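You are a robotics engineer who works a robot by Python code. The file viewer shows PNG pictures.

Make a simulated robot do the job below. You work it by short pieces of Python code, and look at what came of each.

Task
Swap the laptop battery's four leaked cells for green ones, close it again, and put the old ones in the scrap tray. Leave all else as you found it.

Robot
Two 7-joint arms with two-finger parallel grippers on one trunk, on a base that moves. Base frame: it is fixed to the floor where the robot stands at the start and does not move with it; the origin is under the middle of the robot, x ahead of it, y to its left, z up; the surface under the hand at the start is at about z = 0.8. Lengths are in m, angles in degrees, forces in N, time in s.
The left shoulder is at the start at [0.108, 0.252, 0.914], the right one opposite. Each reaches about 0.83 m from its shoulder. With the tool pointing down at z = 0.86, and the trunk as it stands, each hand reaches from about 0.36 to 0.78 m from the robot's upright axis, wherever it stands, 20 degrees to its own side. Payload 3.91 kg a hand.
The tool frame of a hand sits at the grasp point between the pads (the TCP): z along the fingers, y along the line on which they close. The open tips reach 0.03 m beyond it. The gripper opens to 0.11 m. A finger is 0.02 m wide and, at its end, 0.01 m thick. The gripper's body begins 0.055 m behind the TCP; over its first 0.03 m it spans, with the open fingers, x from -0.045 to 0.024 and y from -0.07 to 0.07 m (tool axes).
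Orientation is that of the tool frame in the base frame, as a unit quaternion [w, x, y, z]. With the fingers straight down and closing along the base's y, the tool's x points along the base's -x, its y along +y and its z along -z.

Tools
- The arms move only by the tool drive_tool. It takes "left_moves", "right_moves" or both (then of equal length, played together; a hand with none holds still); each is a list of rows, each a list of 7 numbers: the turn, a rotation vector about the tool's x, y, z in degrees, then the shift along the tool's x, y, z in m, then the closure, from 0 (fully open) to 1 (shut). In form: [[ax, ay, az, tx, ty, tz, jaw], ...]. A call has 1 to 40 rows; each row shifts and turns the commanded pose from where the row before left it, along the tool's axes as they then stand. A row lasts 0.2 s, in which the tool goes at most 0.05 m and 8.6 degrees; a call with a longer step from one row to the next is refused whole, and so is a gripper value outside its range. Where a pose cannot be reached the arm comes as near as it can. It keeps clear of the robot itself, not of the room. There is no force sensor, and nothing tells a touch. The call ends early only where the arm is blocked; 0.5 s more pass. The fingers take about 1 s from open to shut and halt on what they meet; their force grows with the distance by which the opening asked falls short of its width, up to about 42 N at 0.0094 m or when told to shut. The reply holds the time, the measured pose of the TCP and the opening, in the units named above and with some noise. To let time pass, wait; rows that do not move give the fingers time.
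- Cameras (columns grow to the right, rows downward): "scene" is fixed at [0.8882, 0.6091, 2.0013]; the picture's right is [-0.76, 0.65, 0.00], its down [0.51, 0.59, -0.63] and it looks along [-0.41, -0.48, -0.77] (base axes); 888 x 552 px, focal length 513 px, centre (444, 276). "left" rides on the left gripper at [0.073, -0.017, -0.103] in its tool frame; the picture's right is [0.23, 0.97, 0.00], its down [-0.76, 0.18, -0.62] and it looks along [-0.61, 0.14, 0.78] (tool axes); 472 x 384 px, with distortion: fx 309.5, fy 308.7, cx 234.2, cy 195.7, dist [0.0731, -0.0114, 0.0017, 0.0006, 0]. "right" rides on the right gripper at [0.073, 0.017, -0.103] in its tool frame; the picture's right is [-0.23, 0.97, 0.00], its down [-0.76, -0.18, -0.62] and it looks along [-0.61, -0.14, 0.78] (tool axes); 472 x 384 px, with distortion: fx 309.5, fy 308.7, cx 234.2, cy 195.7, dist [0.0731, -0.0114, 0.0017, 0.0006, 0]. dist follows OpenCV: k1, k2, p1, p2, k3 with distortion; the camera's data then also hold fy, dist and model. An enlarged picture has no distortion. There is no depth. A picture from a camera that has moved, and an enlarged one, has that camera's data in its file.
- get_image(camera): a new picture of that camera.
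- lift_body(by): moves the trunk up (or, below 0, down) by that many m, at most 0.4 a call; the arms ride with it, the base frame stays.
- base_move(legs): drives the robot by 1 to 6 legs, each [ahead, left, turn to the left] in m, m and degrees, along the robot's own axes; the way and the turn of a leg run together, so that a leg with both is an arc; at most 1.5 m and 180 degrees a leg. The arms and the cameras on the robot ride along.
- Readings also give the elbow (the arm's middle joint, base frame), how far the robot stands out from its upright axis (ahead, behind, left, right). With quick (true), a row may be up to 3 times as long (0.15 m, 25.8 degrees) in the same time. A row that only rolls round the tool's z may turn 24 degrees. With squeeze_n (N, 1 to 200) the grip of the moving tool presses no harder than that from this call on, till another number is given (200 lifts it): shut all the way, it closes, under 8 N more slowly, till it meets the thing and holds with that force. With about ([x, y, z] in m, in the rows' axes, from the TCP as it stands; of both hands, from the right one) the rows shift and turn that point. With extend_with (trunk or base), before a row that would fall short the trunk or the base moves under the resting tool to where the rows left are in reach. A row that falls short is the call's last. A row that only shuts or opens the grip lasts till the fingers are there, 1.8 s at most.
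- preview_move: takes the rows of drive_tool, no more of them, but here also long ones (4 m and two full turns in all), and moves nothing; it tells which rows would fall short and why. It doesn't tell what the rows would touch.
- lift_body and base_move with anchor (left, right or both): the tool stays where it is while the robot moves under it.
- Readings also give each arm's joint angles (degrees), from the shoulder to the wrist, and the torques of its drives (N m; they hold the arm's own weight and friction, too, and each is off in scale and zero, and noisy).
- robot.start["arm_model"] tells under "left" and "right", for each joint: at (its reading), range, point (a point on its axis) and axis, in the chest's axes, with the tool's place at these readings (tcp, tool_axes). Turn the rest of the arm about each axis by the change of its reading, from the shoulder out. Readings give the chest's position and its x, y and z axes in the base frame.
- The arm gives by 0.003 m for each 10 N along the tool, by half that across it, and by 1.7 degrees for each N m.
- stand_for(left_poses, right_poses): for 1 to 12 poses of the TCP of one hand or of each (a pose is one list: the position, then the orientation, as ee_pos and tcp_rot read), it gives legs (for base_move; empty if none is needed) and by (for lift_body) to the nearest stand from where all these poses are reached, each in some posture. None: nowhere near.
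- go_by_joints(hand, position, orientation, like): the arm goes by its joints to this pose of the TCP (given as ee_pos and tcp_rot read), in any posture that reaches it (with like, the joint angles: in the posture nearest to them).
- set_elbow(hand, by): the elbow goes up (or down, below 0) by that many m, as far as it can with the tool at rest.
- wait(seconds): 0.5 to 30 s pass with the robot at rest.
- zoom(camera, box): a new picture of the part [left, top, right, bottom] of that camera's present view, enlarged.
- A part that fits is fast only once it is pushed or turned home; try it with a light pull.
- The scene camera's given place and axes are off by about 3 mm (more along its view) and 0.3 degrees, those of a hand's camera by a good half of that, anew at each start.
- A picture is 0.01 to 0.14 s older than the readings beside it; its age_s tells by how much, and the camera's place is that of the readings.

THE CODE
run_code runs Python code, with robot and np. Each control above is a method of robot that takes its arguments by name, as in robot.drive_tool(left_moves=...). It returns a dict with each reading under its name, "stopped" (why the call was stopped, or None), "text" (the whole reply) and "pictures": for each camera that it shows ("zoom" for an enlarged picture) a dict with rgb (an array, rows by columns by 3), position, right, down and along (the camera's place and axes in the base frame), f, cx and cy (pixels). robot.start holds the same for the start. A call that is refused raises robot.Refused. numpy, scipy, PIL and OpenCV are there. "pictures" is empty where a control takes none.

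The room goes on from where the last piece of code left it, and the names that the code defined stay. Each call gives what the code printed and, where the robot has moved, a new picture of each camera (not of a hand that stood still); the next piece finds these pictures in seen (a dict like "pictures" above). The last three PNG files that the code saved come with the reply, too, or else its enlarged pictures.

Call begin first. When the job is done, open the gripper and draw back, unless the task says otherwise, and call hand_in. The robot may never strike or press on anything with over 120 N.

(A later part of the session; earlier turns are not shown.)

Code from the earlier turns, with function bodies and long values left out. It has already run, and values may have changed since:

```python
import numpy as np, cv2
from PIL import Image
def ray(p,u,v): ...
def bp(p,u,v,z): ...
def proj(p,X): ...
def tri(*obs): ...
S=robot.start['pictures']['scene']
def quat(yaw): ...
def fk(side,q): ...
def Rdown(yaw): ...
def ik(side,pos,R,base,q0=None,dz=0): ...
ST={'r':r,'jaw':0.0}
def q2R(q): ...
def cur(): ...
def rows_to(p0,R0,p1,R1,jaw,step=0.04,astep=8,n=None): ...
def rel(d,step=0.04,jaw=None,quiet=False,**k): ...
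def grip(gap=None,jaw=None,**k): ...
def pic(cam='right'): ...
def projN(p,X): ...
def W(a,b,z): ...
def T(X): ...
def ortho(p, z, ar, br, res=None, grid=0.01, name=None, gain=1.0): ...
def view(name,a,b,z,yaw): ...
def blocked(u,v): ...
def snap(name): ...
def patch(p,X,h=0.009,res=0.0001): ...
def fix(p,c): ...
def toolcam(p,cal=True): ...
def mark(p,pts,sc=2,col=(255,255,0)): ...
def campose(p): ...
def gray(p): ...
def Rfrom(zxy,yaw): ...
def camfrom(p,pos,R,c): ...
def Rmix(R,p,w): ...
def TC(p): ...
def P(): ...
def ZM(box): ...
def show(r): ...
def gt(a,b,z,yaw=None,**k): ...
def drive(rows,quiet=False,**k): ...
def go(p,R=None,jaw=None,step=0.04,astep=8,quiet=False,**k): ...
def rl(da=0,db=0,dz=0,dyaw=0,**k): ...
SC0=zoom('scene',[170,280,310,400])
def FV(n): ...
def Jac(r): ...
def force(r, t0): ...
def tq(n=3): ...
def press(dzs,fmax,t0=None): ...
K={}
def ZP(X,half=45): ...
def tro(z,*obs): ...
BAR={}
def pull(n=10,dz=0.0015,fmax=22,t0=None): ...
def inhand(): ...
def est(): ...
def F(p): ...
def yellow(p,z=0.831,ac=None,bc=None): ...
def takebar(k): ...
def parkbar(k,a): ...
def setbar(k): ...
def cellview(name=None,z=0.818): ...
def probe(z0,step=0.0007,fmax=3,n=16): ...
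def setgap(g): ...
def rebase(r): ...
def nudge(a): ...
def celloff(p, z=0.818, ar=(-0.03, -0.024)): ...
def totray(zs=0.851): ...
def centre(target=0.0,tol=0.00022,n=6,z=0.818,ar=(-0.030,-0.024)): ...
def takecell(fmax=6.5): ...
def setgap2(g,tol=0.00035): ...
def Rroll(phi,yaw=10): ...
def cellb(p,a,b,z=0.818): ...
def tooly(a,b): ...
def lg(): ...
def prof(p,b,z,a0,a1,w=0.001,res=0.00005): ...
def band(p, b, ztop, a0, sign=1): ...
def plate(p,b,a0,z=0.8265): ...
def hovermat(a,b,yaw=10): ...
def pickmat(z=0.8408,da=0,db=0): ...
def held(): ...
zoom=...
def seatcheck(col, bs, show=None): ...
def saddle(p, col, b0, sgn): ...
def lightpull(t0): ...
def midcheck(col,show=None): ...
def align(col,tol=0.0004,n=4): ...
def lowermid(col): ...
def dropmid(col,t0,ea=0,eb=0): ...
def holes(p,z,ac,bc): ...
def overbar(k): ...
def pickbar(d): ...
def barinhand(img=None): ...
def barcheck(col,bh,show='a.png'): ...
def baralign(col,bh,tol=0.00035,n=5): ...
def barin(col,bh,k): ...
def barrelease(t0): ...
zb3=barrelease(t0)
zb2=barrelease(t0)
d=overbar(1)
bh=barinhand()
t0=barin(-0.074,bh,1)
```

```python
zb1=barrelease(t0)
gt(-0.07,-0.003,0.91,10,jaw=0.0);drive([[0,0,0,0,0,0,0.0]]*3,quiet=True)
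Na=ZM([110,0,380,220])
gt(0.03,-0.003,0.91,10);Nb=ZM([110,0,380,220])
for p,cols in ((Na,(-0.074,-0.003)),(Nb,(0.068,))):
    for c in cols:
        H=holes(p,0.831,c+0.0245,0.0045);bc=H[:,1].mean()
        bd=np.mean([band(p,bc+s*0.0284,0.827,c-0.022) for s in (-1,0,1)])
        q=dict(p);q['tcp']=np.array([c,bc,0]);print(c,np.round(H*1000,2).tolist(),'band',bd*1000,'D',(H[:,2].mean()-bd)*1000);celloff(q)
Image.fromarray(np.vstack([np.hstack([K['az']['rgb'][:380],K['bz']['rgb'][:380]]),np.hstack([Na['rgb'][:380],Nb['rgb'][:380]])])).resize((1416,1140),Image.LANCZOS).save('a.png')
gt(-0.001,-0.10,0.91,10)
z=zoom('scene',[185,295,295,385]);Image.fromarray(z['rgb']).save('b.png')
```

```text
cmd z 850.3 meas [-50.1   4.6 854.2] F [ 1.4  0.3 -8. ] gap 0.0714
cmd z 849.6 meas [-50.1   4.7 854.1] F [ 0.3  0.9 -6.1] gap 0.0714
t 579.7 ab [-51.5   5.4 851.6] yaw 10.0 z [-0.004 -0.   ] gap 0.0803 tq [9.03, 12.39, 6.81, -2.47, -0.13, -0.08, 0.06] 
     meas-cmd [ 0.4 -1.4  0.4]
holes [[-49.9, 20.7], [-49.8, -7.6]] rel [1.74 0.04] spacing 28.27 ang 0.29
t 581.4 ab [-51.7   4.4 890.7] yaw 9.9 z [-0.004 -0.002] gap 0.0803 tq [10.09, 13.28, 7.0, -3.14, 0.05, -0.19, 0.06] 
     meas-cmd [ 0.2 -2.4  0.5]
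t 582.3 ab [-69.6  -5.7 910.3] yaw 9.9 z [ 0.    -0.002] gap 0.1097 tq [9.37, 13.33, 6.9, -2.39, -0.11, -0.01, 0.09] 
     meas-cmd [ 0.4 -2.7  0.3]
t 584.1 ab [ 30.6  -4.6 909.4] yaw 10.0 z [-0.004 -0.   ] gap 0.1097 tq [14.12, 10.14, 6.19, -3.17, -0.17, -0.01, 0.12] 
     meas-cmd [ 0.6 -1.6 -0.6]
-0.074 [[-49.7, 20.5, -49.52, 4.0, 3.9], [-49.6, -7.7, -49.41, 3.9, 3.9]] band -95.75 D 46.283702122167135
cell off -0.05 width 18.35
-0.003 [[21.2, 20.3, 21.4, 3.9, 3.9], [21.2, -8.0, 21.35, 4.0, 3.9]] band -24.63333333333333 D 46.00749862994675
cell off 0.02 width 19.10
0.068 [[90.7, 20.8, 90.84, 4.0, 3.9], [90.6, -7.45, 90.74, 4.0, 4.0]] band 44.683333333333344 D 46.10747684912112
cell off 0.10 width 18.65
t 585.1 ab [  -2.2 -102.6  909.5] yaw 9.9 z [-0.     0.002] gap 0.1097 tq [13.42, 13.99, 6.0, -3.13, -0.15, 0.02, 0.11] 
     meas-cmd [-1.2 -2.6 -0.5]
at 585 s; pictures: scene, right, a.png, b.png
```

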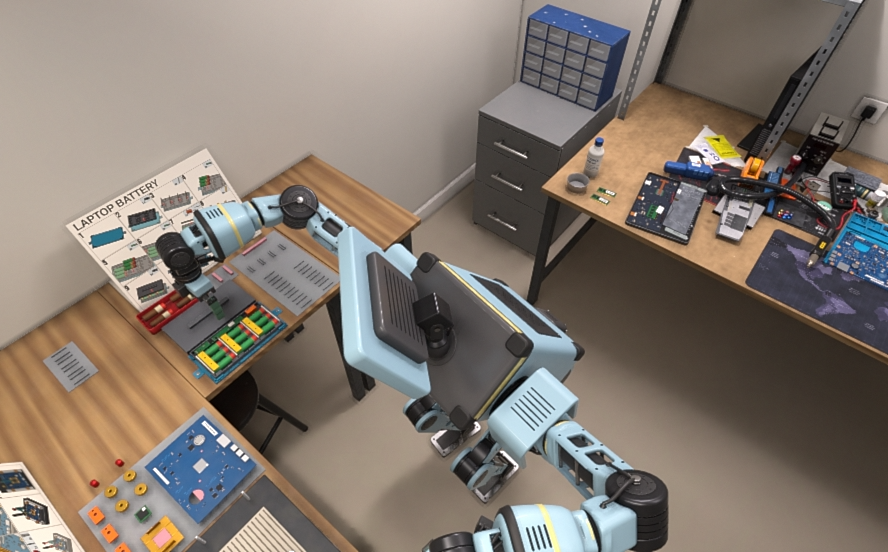

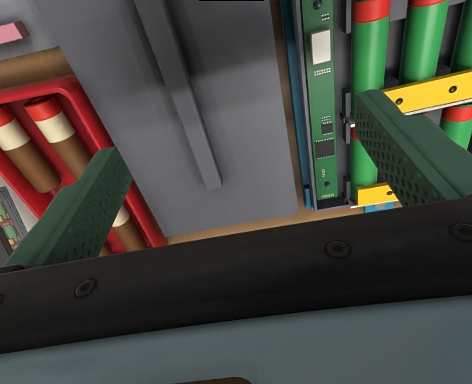

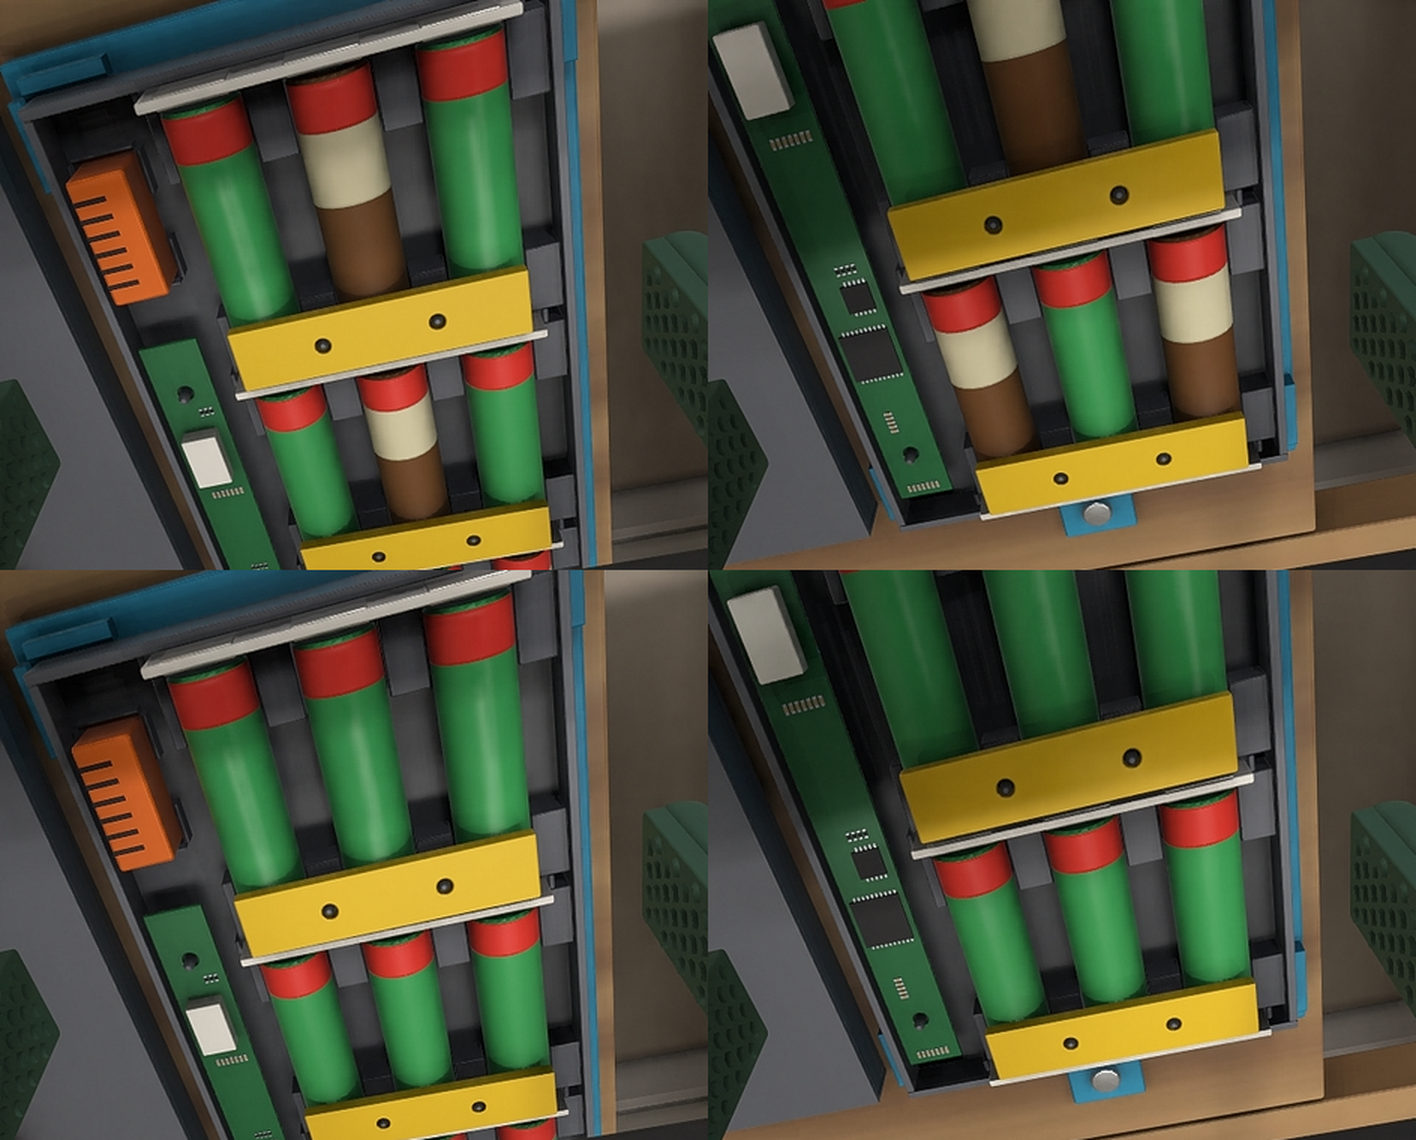

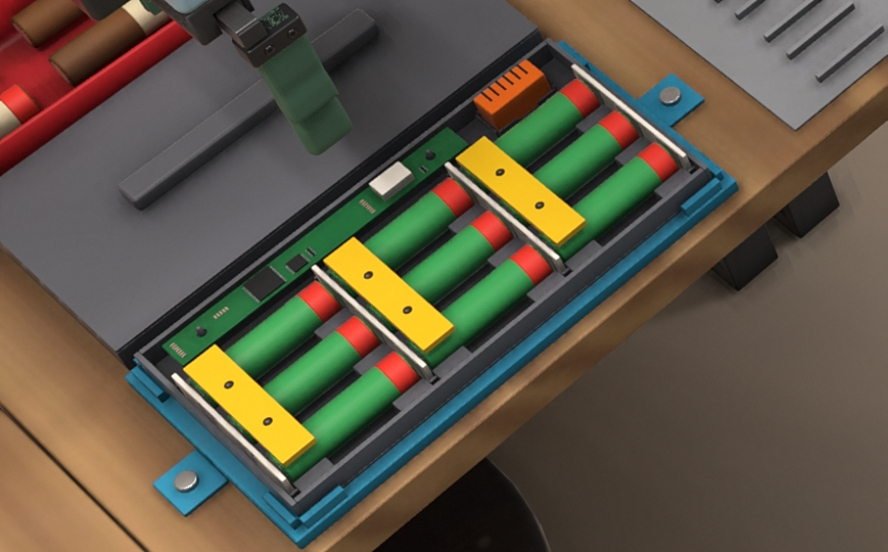

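```python
ST['cp']=ST['cp']+W(0.0,-0.0017,0.0)-W(0,0,0)
gt(-0.001,-0.1338,0.89,10,jaw=1-0.035/0.11)
gt(-0.001,-0.1338,0.856,10,step=0.01)
p=P();ortho(p,0.8255,(-0.07,0.08),(-0.205,-0.06),name='a.png',res=0.0002);print(p['tcp'])
SL=zoom('scene',[160,265,300,385])
ims=[ortho(SC0,0.8345,(-0.135,0.135),(-0.08,0.085),res=0.00025),ortho(SL,0.8175,(-0.135,0.135),(-0.21,-0.045),res=0.00025)]
Image.fromarray(np.vstack(ims)).save('b.png')
```

```text
t 586.3 ab [  -1.8 -135.   890.6] yaw 10.0 z [ 0.004 -0.002] gap 0.0758 tq [12.46, 14.09, 6.4, -3.06, 0.04, -0.01, -0.03] 
     meas-cmd [-0.8 -1.2  0.6]
t 587.7 ab [  -0.5 -135.5  856.3] yaw 10.1 z [0.002 0.   ] gap 0.0348 tq [13.66, 13.01, 6.18, -2.77, -0.14, -0.1, 0.08] 
     meas-cmd [ 0.5 -1.7  0.3]
[-0.0009 -0.1343  0.8563]
at 588 s; pictures: scene, right, a.png, b.png
```

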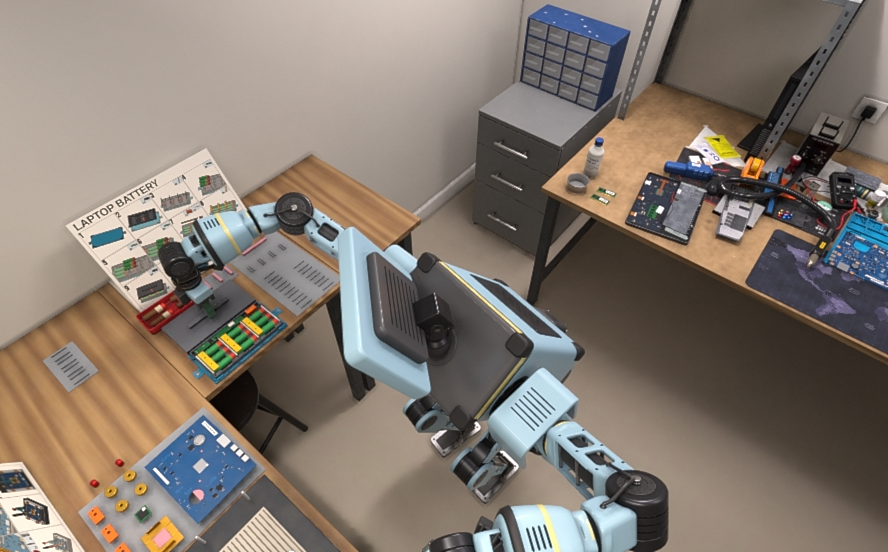

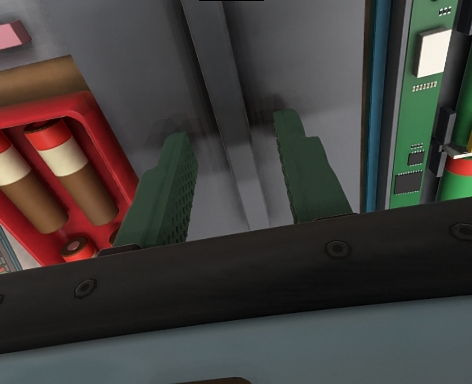

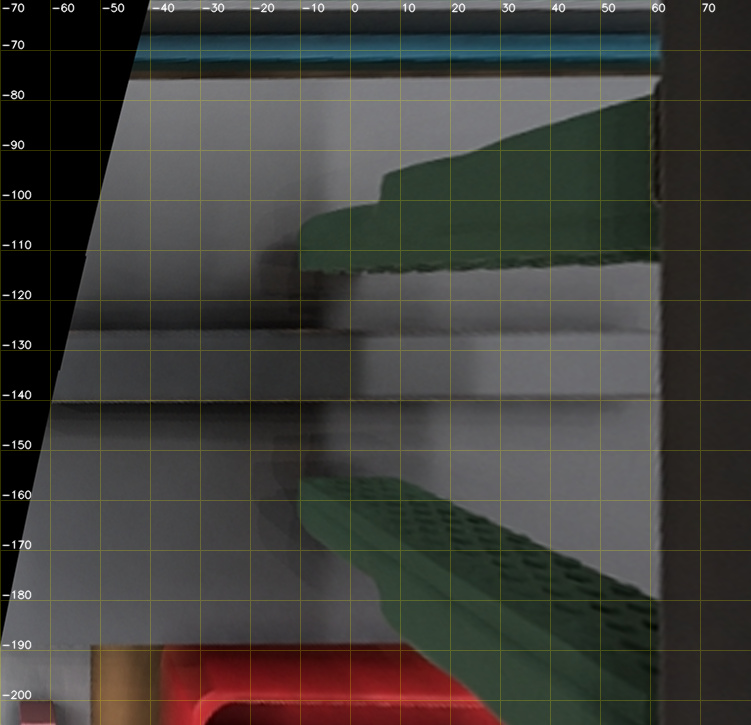

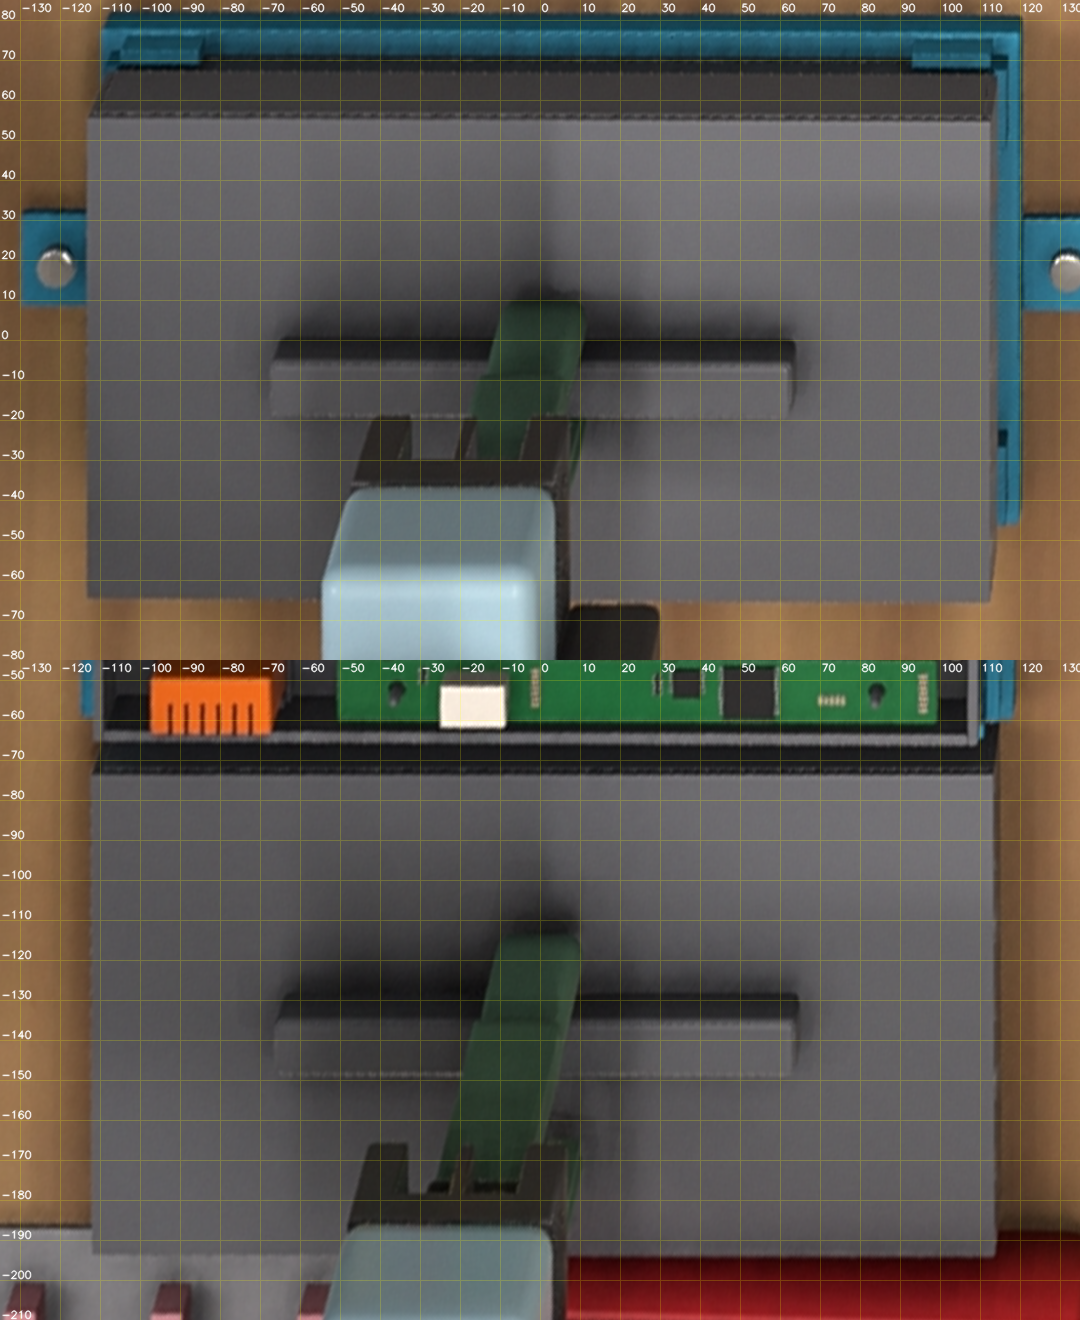

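```python
rl(db=0.0011,dz=-0.004,step=0.004,quiet=True)
t0=press([-0.002,-0.0018],3)
grip(jaw=1.0,squeeze_n=40);print(np.round(force(ST['r'],t0),1))
LZ0=ST['cp'][2]
rl(dz=0.008,step=0.003,quiet=True);rl(dz=0.045,step=0.012)
assert 0.012<ST['r']['right_finger_gap']<0.0145
rl(db=0.130,step=0.02)
gt(T(ST['cp'])[0],T(ST['cp'])[1],0.888,step=0.006)
def edge(p,z,axis,pos,rng,half=0.005):
    res=0.0001
    if axis=='a': im=ortho(p,z,(pos-half,pos+half),rng,res=res,grid=None).astype('f4').mean(0);x=pos-half+np.arange(len(im))*res
    else: im=ortho(p,z,rng,(pos-half,pos+half),res=res,grid=None).astype('f4').mean(1)[::-1];x=pos+half-np.arange(len(im))[::-1]*res
    return x,im
def lidfit(p,z,c=(-0.0005,-0.0045)):
    out={}
    def inner(axis,pos,rng,sgn):
        x,im=edge(p,z,axis,pos,rng)
        if sgn<0: x=x[::-1];im=im[::-1]
        ref=im[:12].mean(0);d=np.linalg.norm(im-ref,axis=1);th=max(8,0.3*d.max()) if not(axis=='a' and sgn>0) else 9
        i=np.argmax(d>th);return x[i-1]+(x[i]-x[i-1])*(th-d[i-1])/(d[i]-d[i-1]+1e-9)
    out['f-']=inner('b',c[1]+0.060,(-0.10,-0.08),1);out['f+']=inner('b',c[1]+0.060,(0.08,0.10),1)
    out['b-']=inner('b',c[1]-0.060,(-0.105,-0.085),-1);out['b+']=inner('b',c[1]-0.060,(0.085,0.105),-1)
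    out['lf']=inner('a',c[0]-0.113,(0.038,0.05),-1);out['lb']=inner('a',c[0]-0.113,(-0.055,-0.04),-1)
    out['rf']=inner('a',c[0]+0.113,(0.03,0.05),1);out['rb']=inner('a',c[0]+0.113,(-0.055,-0.04),1)
    return out
REF=lidfit(SC0,0.8345);print({k:round(v*1000,2) for k,v in REF.items()})
def lidcheck(show='b.png'):
    z=0.8345+(est()[0][2]-LZ0)-0.0172
    p=zoom('scene',[170,280,310,400]);o=lidfit(p,z);print('z %.1f'%(z*1000),{k:round((o[k]-REF[k])*1000,2) for k in o})
    ortho(p,z,(-0.135,0.135),(-0.08,0.085),res=0.00025,name=show);return p,z
p,z=lidcheck()
```

```text
cmd z 850.0 meas [  -1.3 -134.3  851.2] F [ 0.  -0.2 -1. ] gap 0.0348
cmd z 848.2 meas [  -1.6 -134.   848.9] F [-0.2  0.1  0.2] gap 0.0348
t 590.7 ab [  -1.6 -134.   848.9] yaw 10.0 z [0.002 0.   ] gap 0.0131 tq [13.08, 13.45, 6.67, -2.99, 0.05, -0.17, 0.02] 
     meas-cmd [-0.6 -1.3  0.7]
[-0.7  0.7  0.4]
t 593.2 ab [  -0.1 -133.6  902.2] yaw 10.0 z [0.002 0.   ] gap 0.013 tq [14.21, 13.41, 5.92, -2.98, -0.12, -0.06, 0.1] 
     meas-cmd [ 0.9 -0.9  1. ]
t 595.0 ab [ -0.   -2.3 901.1] yaw 10.0 z [ 0.002 -0.002] gap 0.013 tq [12.32, 11.15, 6.66, -3.83, -0.01, -0.17, -0.01] 
     meas-cmd [ 1.   0.4 -0.1]
t 596.1 ab [ -0.9  -3.1 887.4] yaw 10.0 z [0.002 0.   ] gap 0.013 tq [11.95, 11.64, 7.04, -3.07, -0.14, 0.02, 0.08] 
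     meas-cmd [ 0.1 -0.4 -0.6]
{'f-': np.float64(55.36), 'f+': np.float64(54.68), 'b-': np.float64(-64.33), 'b+': np.float64(-65.19), 'lf': np.float64(-113.15), 'lb': np.float64(-113.23), 'rf': np.float64(112.15), 'rb': np.float64(112.21)}
z 857.1 {'f-': np.float64(2.15), 'f+': np.float64(2.31), 'b-': np.float64(2.31), 'b+': np.float64(2.56), 'lf': np.float64(1.02), 'lb': np.float64(1.25), 'rf': np.float64(0.78), 'rb': np.float64(0.77)}
at 596 s; pictures: scene, right, b.png
```

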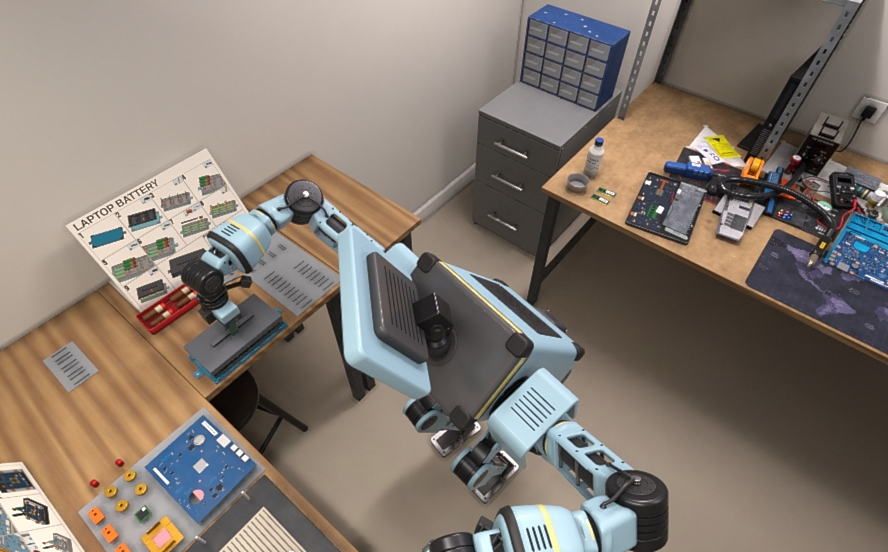

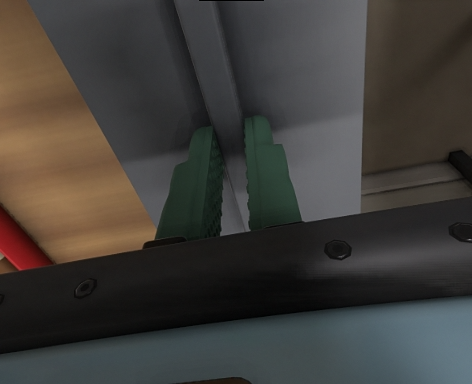

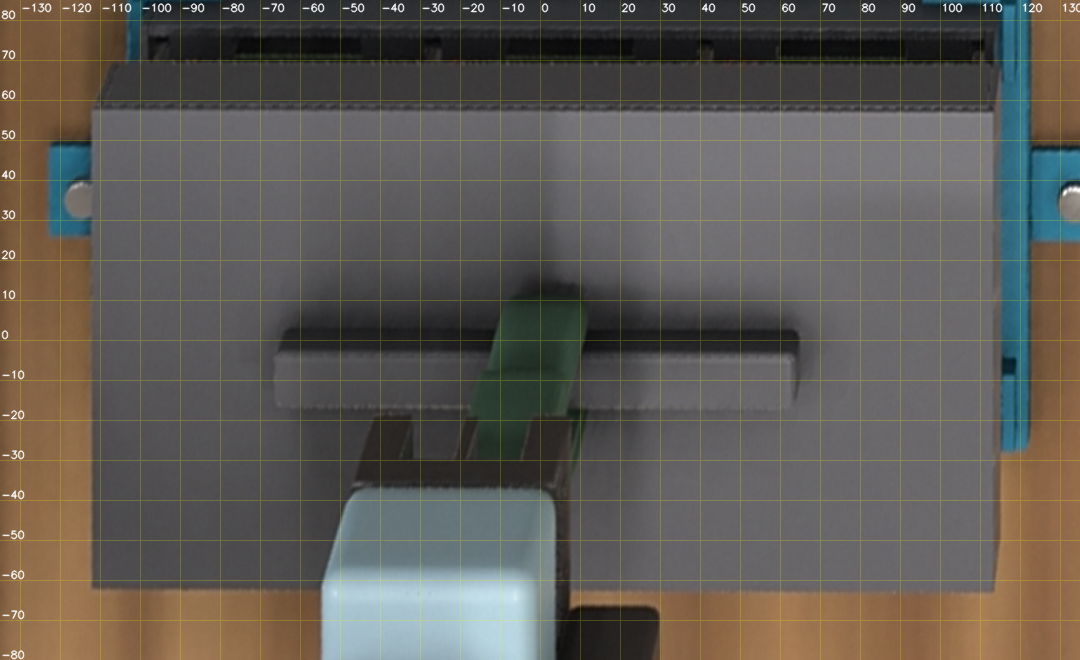

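```python
def lidcheck(show='b.png'):
    z=0.8345+(est()[0][2]-LZ0)-0.0187
    p=zoom('scene',[170,280,310,400]);o=lidfit(p,z);d={k:(o[k]-REF[k])*1000 for k in o}
    sc=((d['rf']+d['rb']-d['lf']-d['lb'])/2/225+0.5*(d['f-']+d['f+']-d['b-']-d['b+'])/2/120)/1.5
    print('z %.1f'%(z*1000),{k:round(float(v),2) for k,v in d.items()},'a %.2f b %.2f'%(np.mean([d[k] for k in('lf','lb','rf','rb')]),np.mean([d[k] for k in('f-','f+','b-','b+')])),'dz by size %.1f'%(sc*1160))
    ortho(p,z,(-0.135,0.135),(-0.08,0.085),res=0.00025,name=show);return p,z
rl(da=-0.00065,db=-0.0012,dz=-0.002,quiet=True)
lidcheck()
t0=press([-0.003,-0.003,-0.003,-0.002,-0.0015],3)
p,z=lidcheck()
```

```text
z 853.9 {'f-': -0.12, 'f+': 0.15, 'b-': -0.01, 'b+': 0.3, 'lf': 0.36, 'lb': 0.67, 'rf': 0.43, 'rb': 0.44} a 0.48 b 0.08 dz by size -0.7
cmd z 883.0 meas [ -1.6  -4.6 883.4] F [ 0.6 -0.2 -0.9] gap 0.013
cmd z 880.0 meas [ -0.9  -4.2 880.2] F [0.  0.6 0.6] gap 0.013
cmd z 877.0 meas [ -1.   -4.  877.2] F [0.3 0.3 0.1] gap 0.013
cmd z 875.0 meas [  0.1  -3.7 875. ] F [ 0.3  0.1 -0.2] gap 0.013
cmd z 873.5 meas [ -2.3  -3.3 873.4] F [ 0.3 -0.2 -0.4] gap 0.013
z 841.3 {'f-': -0.78, 'f+': -0.67, 'b-': -0.88, 'b+': -0.68, 'lf': 0.29, 'lb': 0.47, 'rf': 0.5, 'rb': 0.56} a 0.46 b -0.75 dz by size 0.7
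at 600 s; pictures: scene, right, b.png
```

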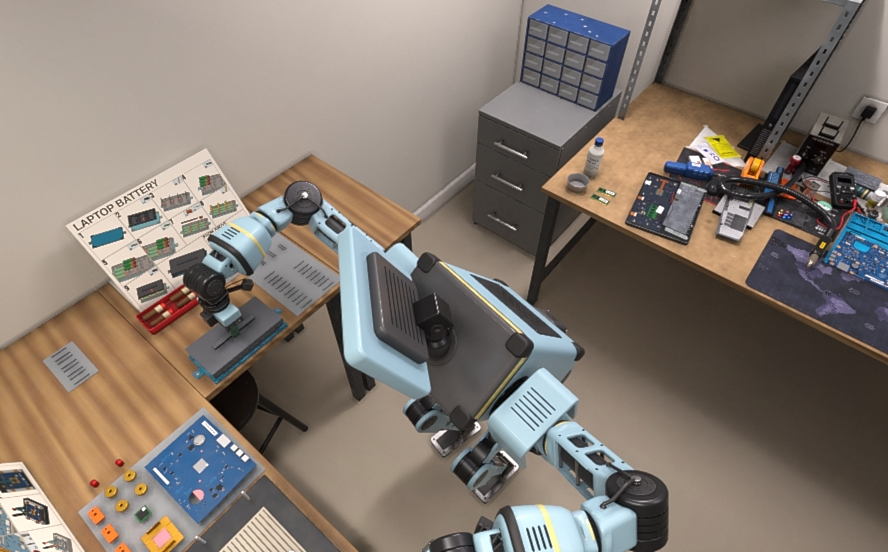

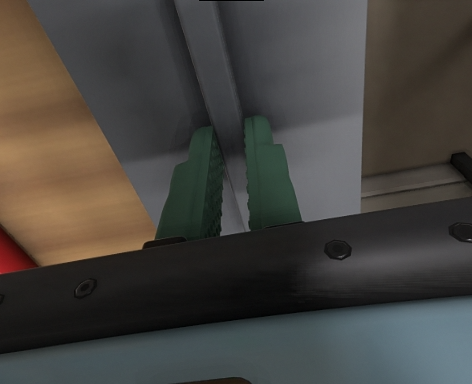

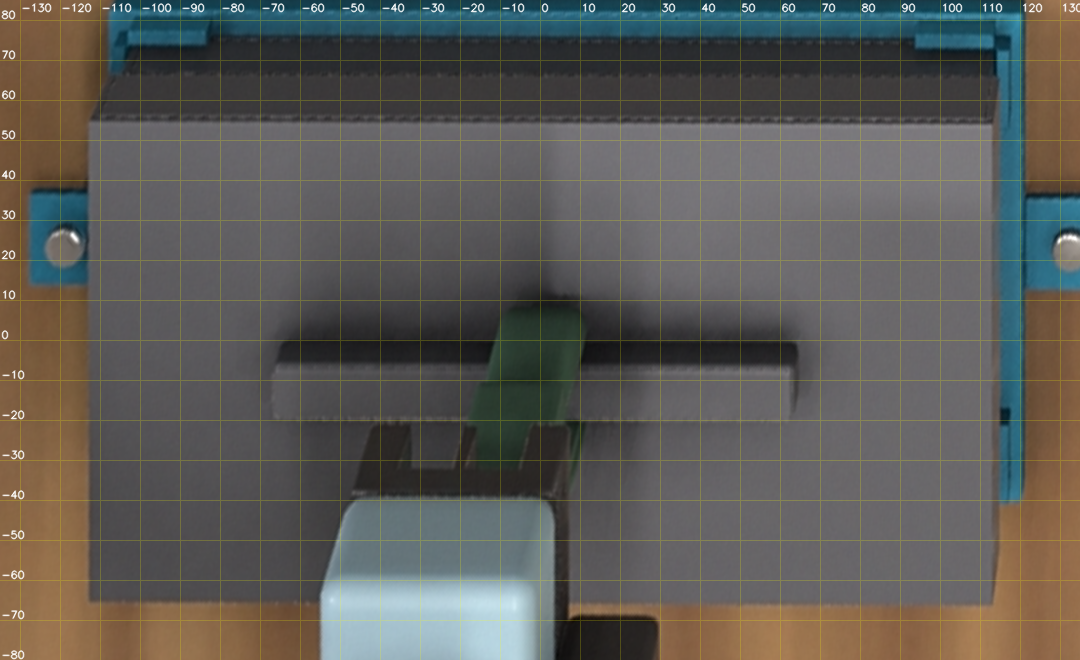

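```python
rl(da=-0.0005,db=0.0003,quiet=True)
press([-0.001]*10,4,t0=t0)
p,z=lidcheck()
o=lidfit(p,0.8345);print({k:round((o[k]-REF[k])*1000,2) for k in o})
```

```text
cmd z 872.5 meas [ -2.6  -2.9 872.7] F [-0.5  0.6  0.1] gap 0.013
cmd z 871.5 meas [ -1.1  -3.  872.1] F [ 0.3 -0.3 -0.2] gap 0.013
cmd z 870.5 meas [ -1.1  -3.  871.9] F [ 0.4 -0.2 -0.4] gap 0.013
cmd z 869.5 meas [ -1.8  -3.7 869.9] F [ 0.3 -0.3 -0.5] gap 0.013
cmd z 868.5 meas [ -1.8  -3.7 869.6] F [ 0.3 -0.  -0.3] gap 0.013
cmd z 867.5 meas [ -2.3  -4.  868. ] F [ 0.3 -0.3 -0.7] gap 0.013
cmd z 866.5 meas [ -2.3  -3.8 867.5] F [ 0.4  0.2 -2.7] gap 0.013
cmd z 865.5 meas [ -2.3  -3.8 867.5] F [ 0.4  0.6 -5.9] gap 0.013
z 833.9 {'f-': -0.47, 'f+': -0.4, 'b-': -0.53, 'b+': -0.43, 'lf': -0.2, 'lb': -0.14, 'rf': -0.08, 'rb': -0.05} a -0.12 b -0.46 dz by size 0.5
{'f-': np.float64(-0.04), 'f+': np.float64(0.04), 'b-': np.float64(-0.04), 'b+': np.float64(0.06), 'lf': np.float64(-0.03), 'lb': np.float64(0.04), 'rf': np.float64(-0.02), 'rb': np.float64(0.01)}
at 604 s; pictures: scene, right, b.png
```

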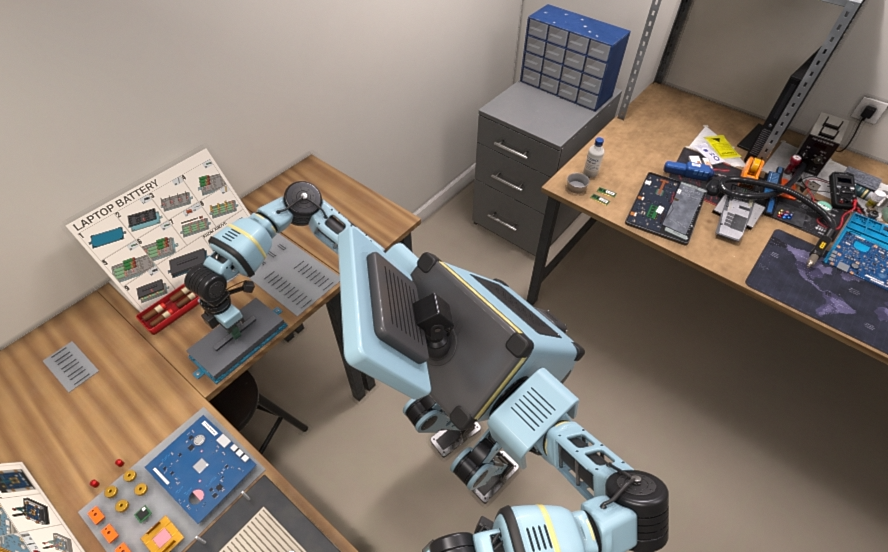

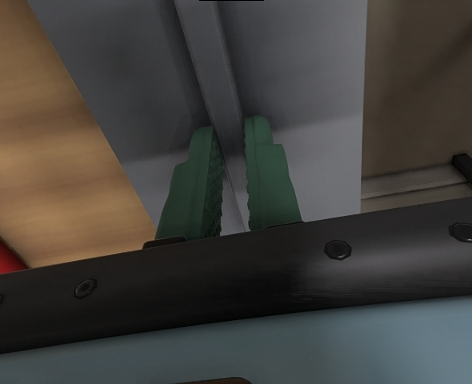

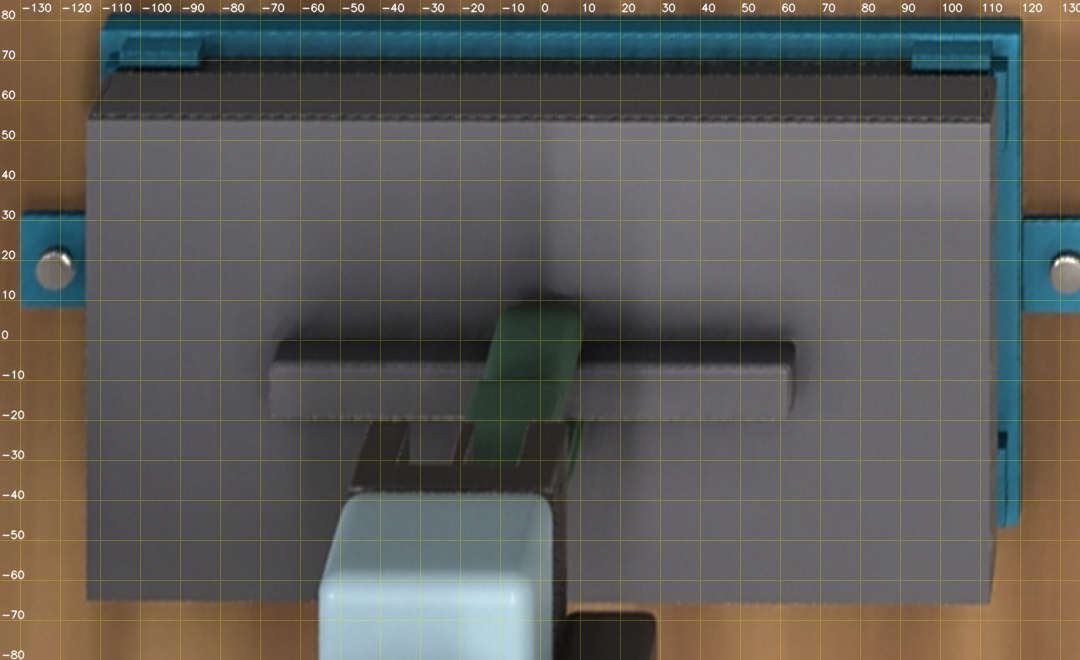

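```python
press([-0.001]*6,15,t0=t0)
gt(T(ST['cp'])[0],T(ST['cp'])[1],0.8668,step=0.003,quiet=True)
for i in range(7):
    r=rl(dz=0.0005,quiet=True);f=force(r,t0);print('pull',round(ST['cp'][2]*1000,1),np.round(T(cur()[0])*1000,1),np.round(f,1),r['right_finger_gap'])
    if f[2]>4: break
p=zoom('scene',[170,280,310,400]);o=lidfit(p,0.8345);print({k:round(float(o[k]-REF[k])*1000,2) for k in o})
```

```text
cmd z 864.5 meas [ -2.3  -3.8 867.5] F [ 0.5  1.6 -6.8] gap 0.013
cmd z 863.5 meas [ -2.3  -3.8 867.5] F [ 0.4  1.1 -6.3] gap 0.013
cmd z 862.5 meas [ -2.3  -3.8 867.5] F [ 0.9  1.8 -9.6] gap 0.013
cmd z 861.5 meas [ -2.3  -3.8 867.5] F [  0.9   2.3 -11.6] gap 0.013
cmd z 860.5 meas [ -2.3  -3.8 867.5] F [  1.5   2.4 -13.4] gap 0.013
cmd z 859.5 meas [ -2.3  -3.8 867.5] F [  1.7   2.8 -15.5] gap 0.013
pull 867.3 [ -2.3  -3.8 867.5] [-0.2  0.1 -0.9] 0.013
pull 867.8 [ -2.3  -3.8 867.5] [-0.   0.1 -0.3] 0.013
pull 868.3 [ -2.3  -3.8 867.5] [-0.2 -0.8  2.5] 0.013
pull 868.8 [ -2.3  -3.8 867.5] [-0.1 -0.3  2.3] 0.013
pull 869.3 [ -2.3  -3.9 867.5] [ 0.1 -0.3  2.3] 0.013
pull 869.8 [ -2.3  -3.9 867.5] [-0.2 -1.1  5.7] 0.013
{'f-': -0.06, 'f+': 0.03, 'b-': -0.06, 'b+': 0.07, 'lf': -0.07, 'lb': 0.02, 'rf': -0.02, 'rb': 0.01}
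at 609 s; pictures: scene, 1271_zoom.png
```

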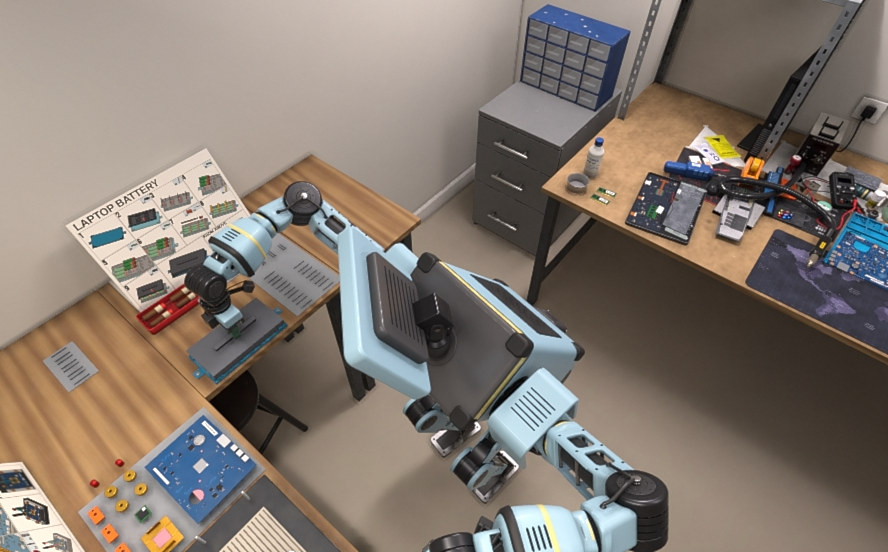

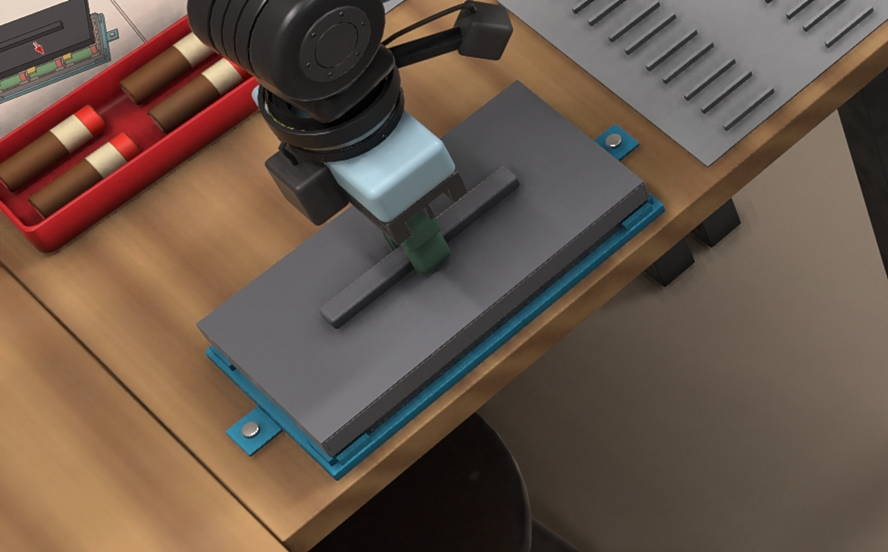

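```python
rl(dz=-0.003,step=0.002,quiet=True)
grip(gap=0.04,squeeze_n=200)
rl(dz=0.03,step=0.01,quiet=True)
gt(-0.08,0.0,0.99,10,jaw=0.0)
r=robot.base_move(legs=[[-0.25,-0.03,0]]);rebase(r)
robot.wait(seconds=2)
p=zoom('scene',[170,280,310,400]);o=lidfit(p,0.8345);print({k:round(float(o[k]-REF[k])*1000,2) for k in o})
E=pic('scene')
d=np.abs(cv2.GaussianBlur(E['rgb'].astype('f4'),(0,0),1)-cv2.GaussianBlur(S['rgb'].astype('f4'),(0,0),1)).max(2)
Image.fromarray(np.clip(d*4,0,255).astype('u1')).save('a.png')
Image.fromarray(zoom('scene',[110,220,350,400])['rgb']).save('b.png')
print(ST['r']['left_finger_gap'],ST['r']['right_finger_gap'])
```

```text
t 610.7 ab [ -0.9  -4.4 866. ] yaw 10.1 z [0.002 0.   ] gap 0.0399 tq [12.19, 11.43, 6.65, -2.97, -0.06, -0.03, 0.04] 
     meas-cmd [ 1.3 -0.8 -0.8]
t 613.3 ab [-80.1   0.4 989.3] yaw 9.8 z [0.004 0.   ] gap 0.1098 tq [8.34, 13.56, 6.64, -3.17, 0.05, -0.09, -0.02] 
     meas-cmd [-0.1  0.4 -0.7]
t 615.4 ab [-332.    14.8  990.2] yaw 9.8 z [0.002 0.   ] gap 0.1098 tq [8.37, 13.56, 6.38, -2.95, -0.04, -0.02, 0.03] 
[0.0621, 0.1072, -0.2] [41.4, 122.8, 17.5, 97.2, 125.6, -101.3, 5.7] [0.511, 0.324, 0.582, 0.602]
{'f-': -0.05, 'f+': 0.06, 'b-': -0.02, 'b+': 0.05, 'lf': 0.03, 'lb': 0.02, 'rf': -0.03, 'rb': -0.1}
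0.1099 0.1098
at 617 s; pictures: scene, right, left, a.png, b.png
```

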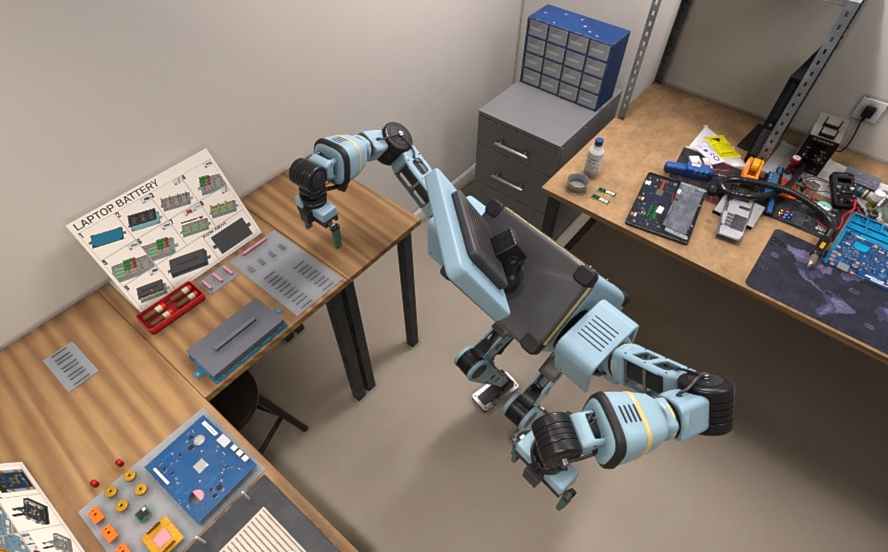

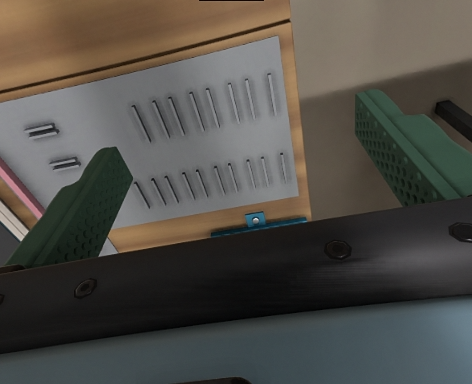

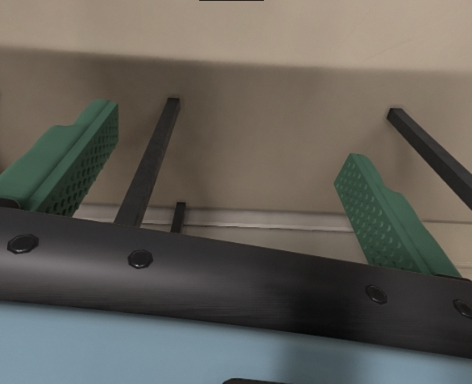

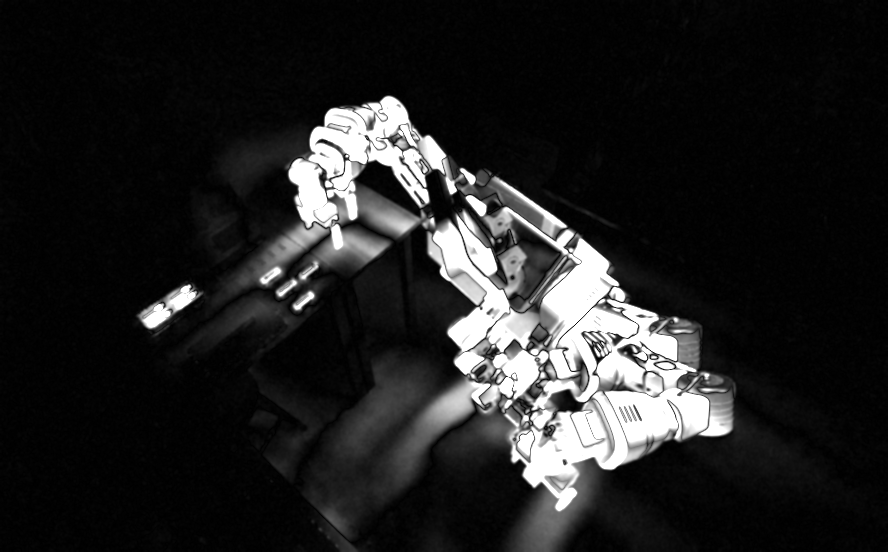

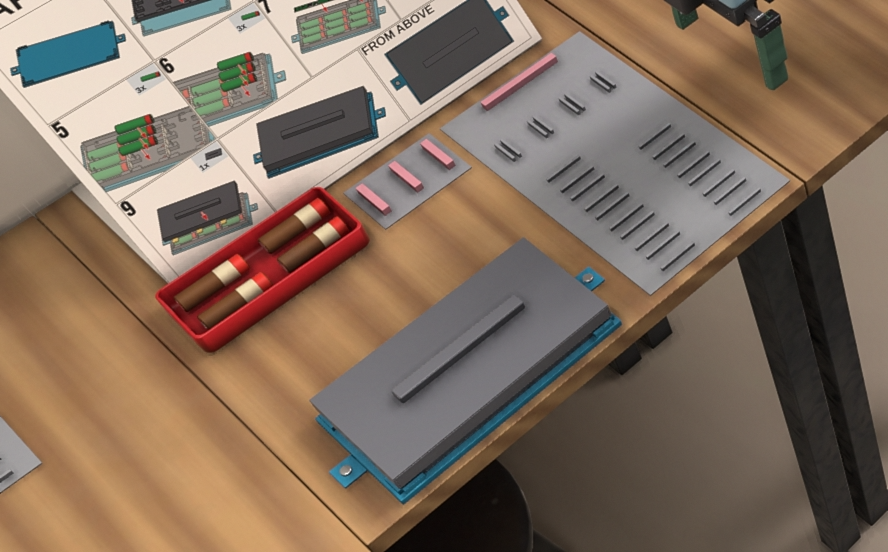

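Request:
hand_in()

```text
Handed in.
```

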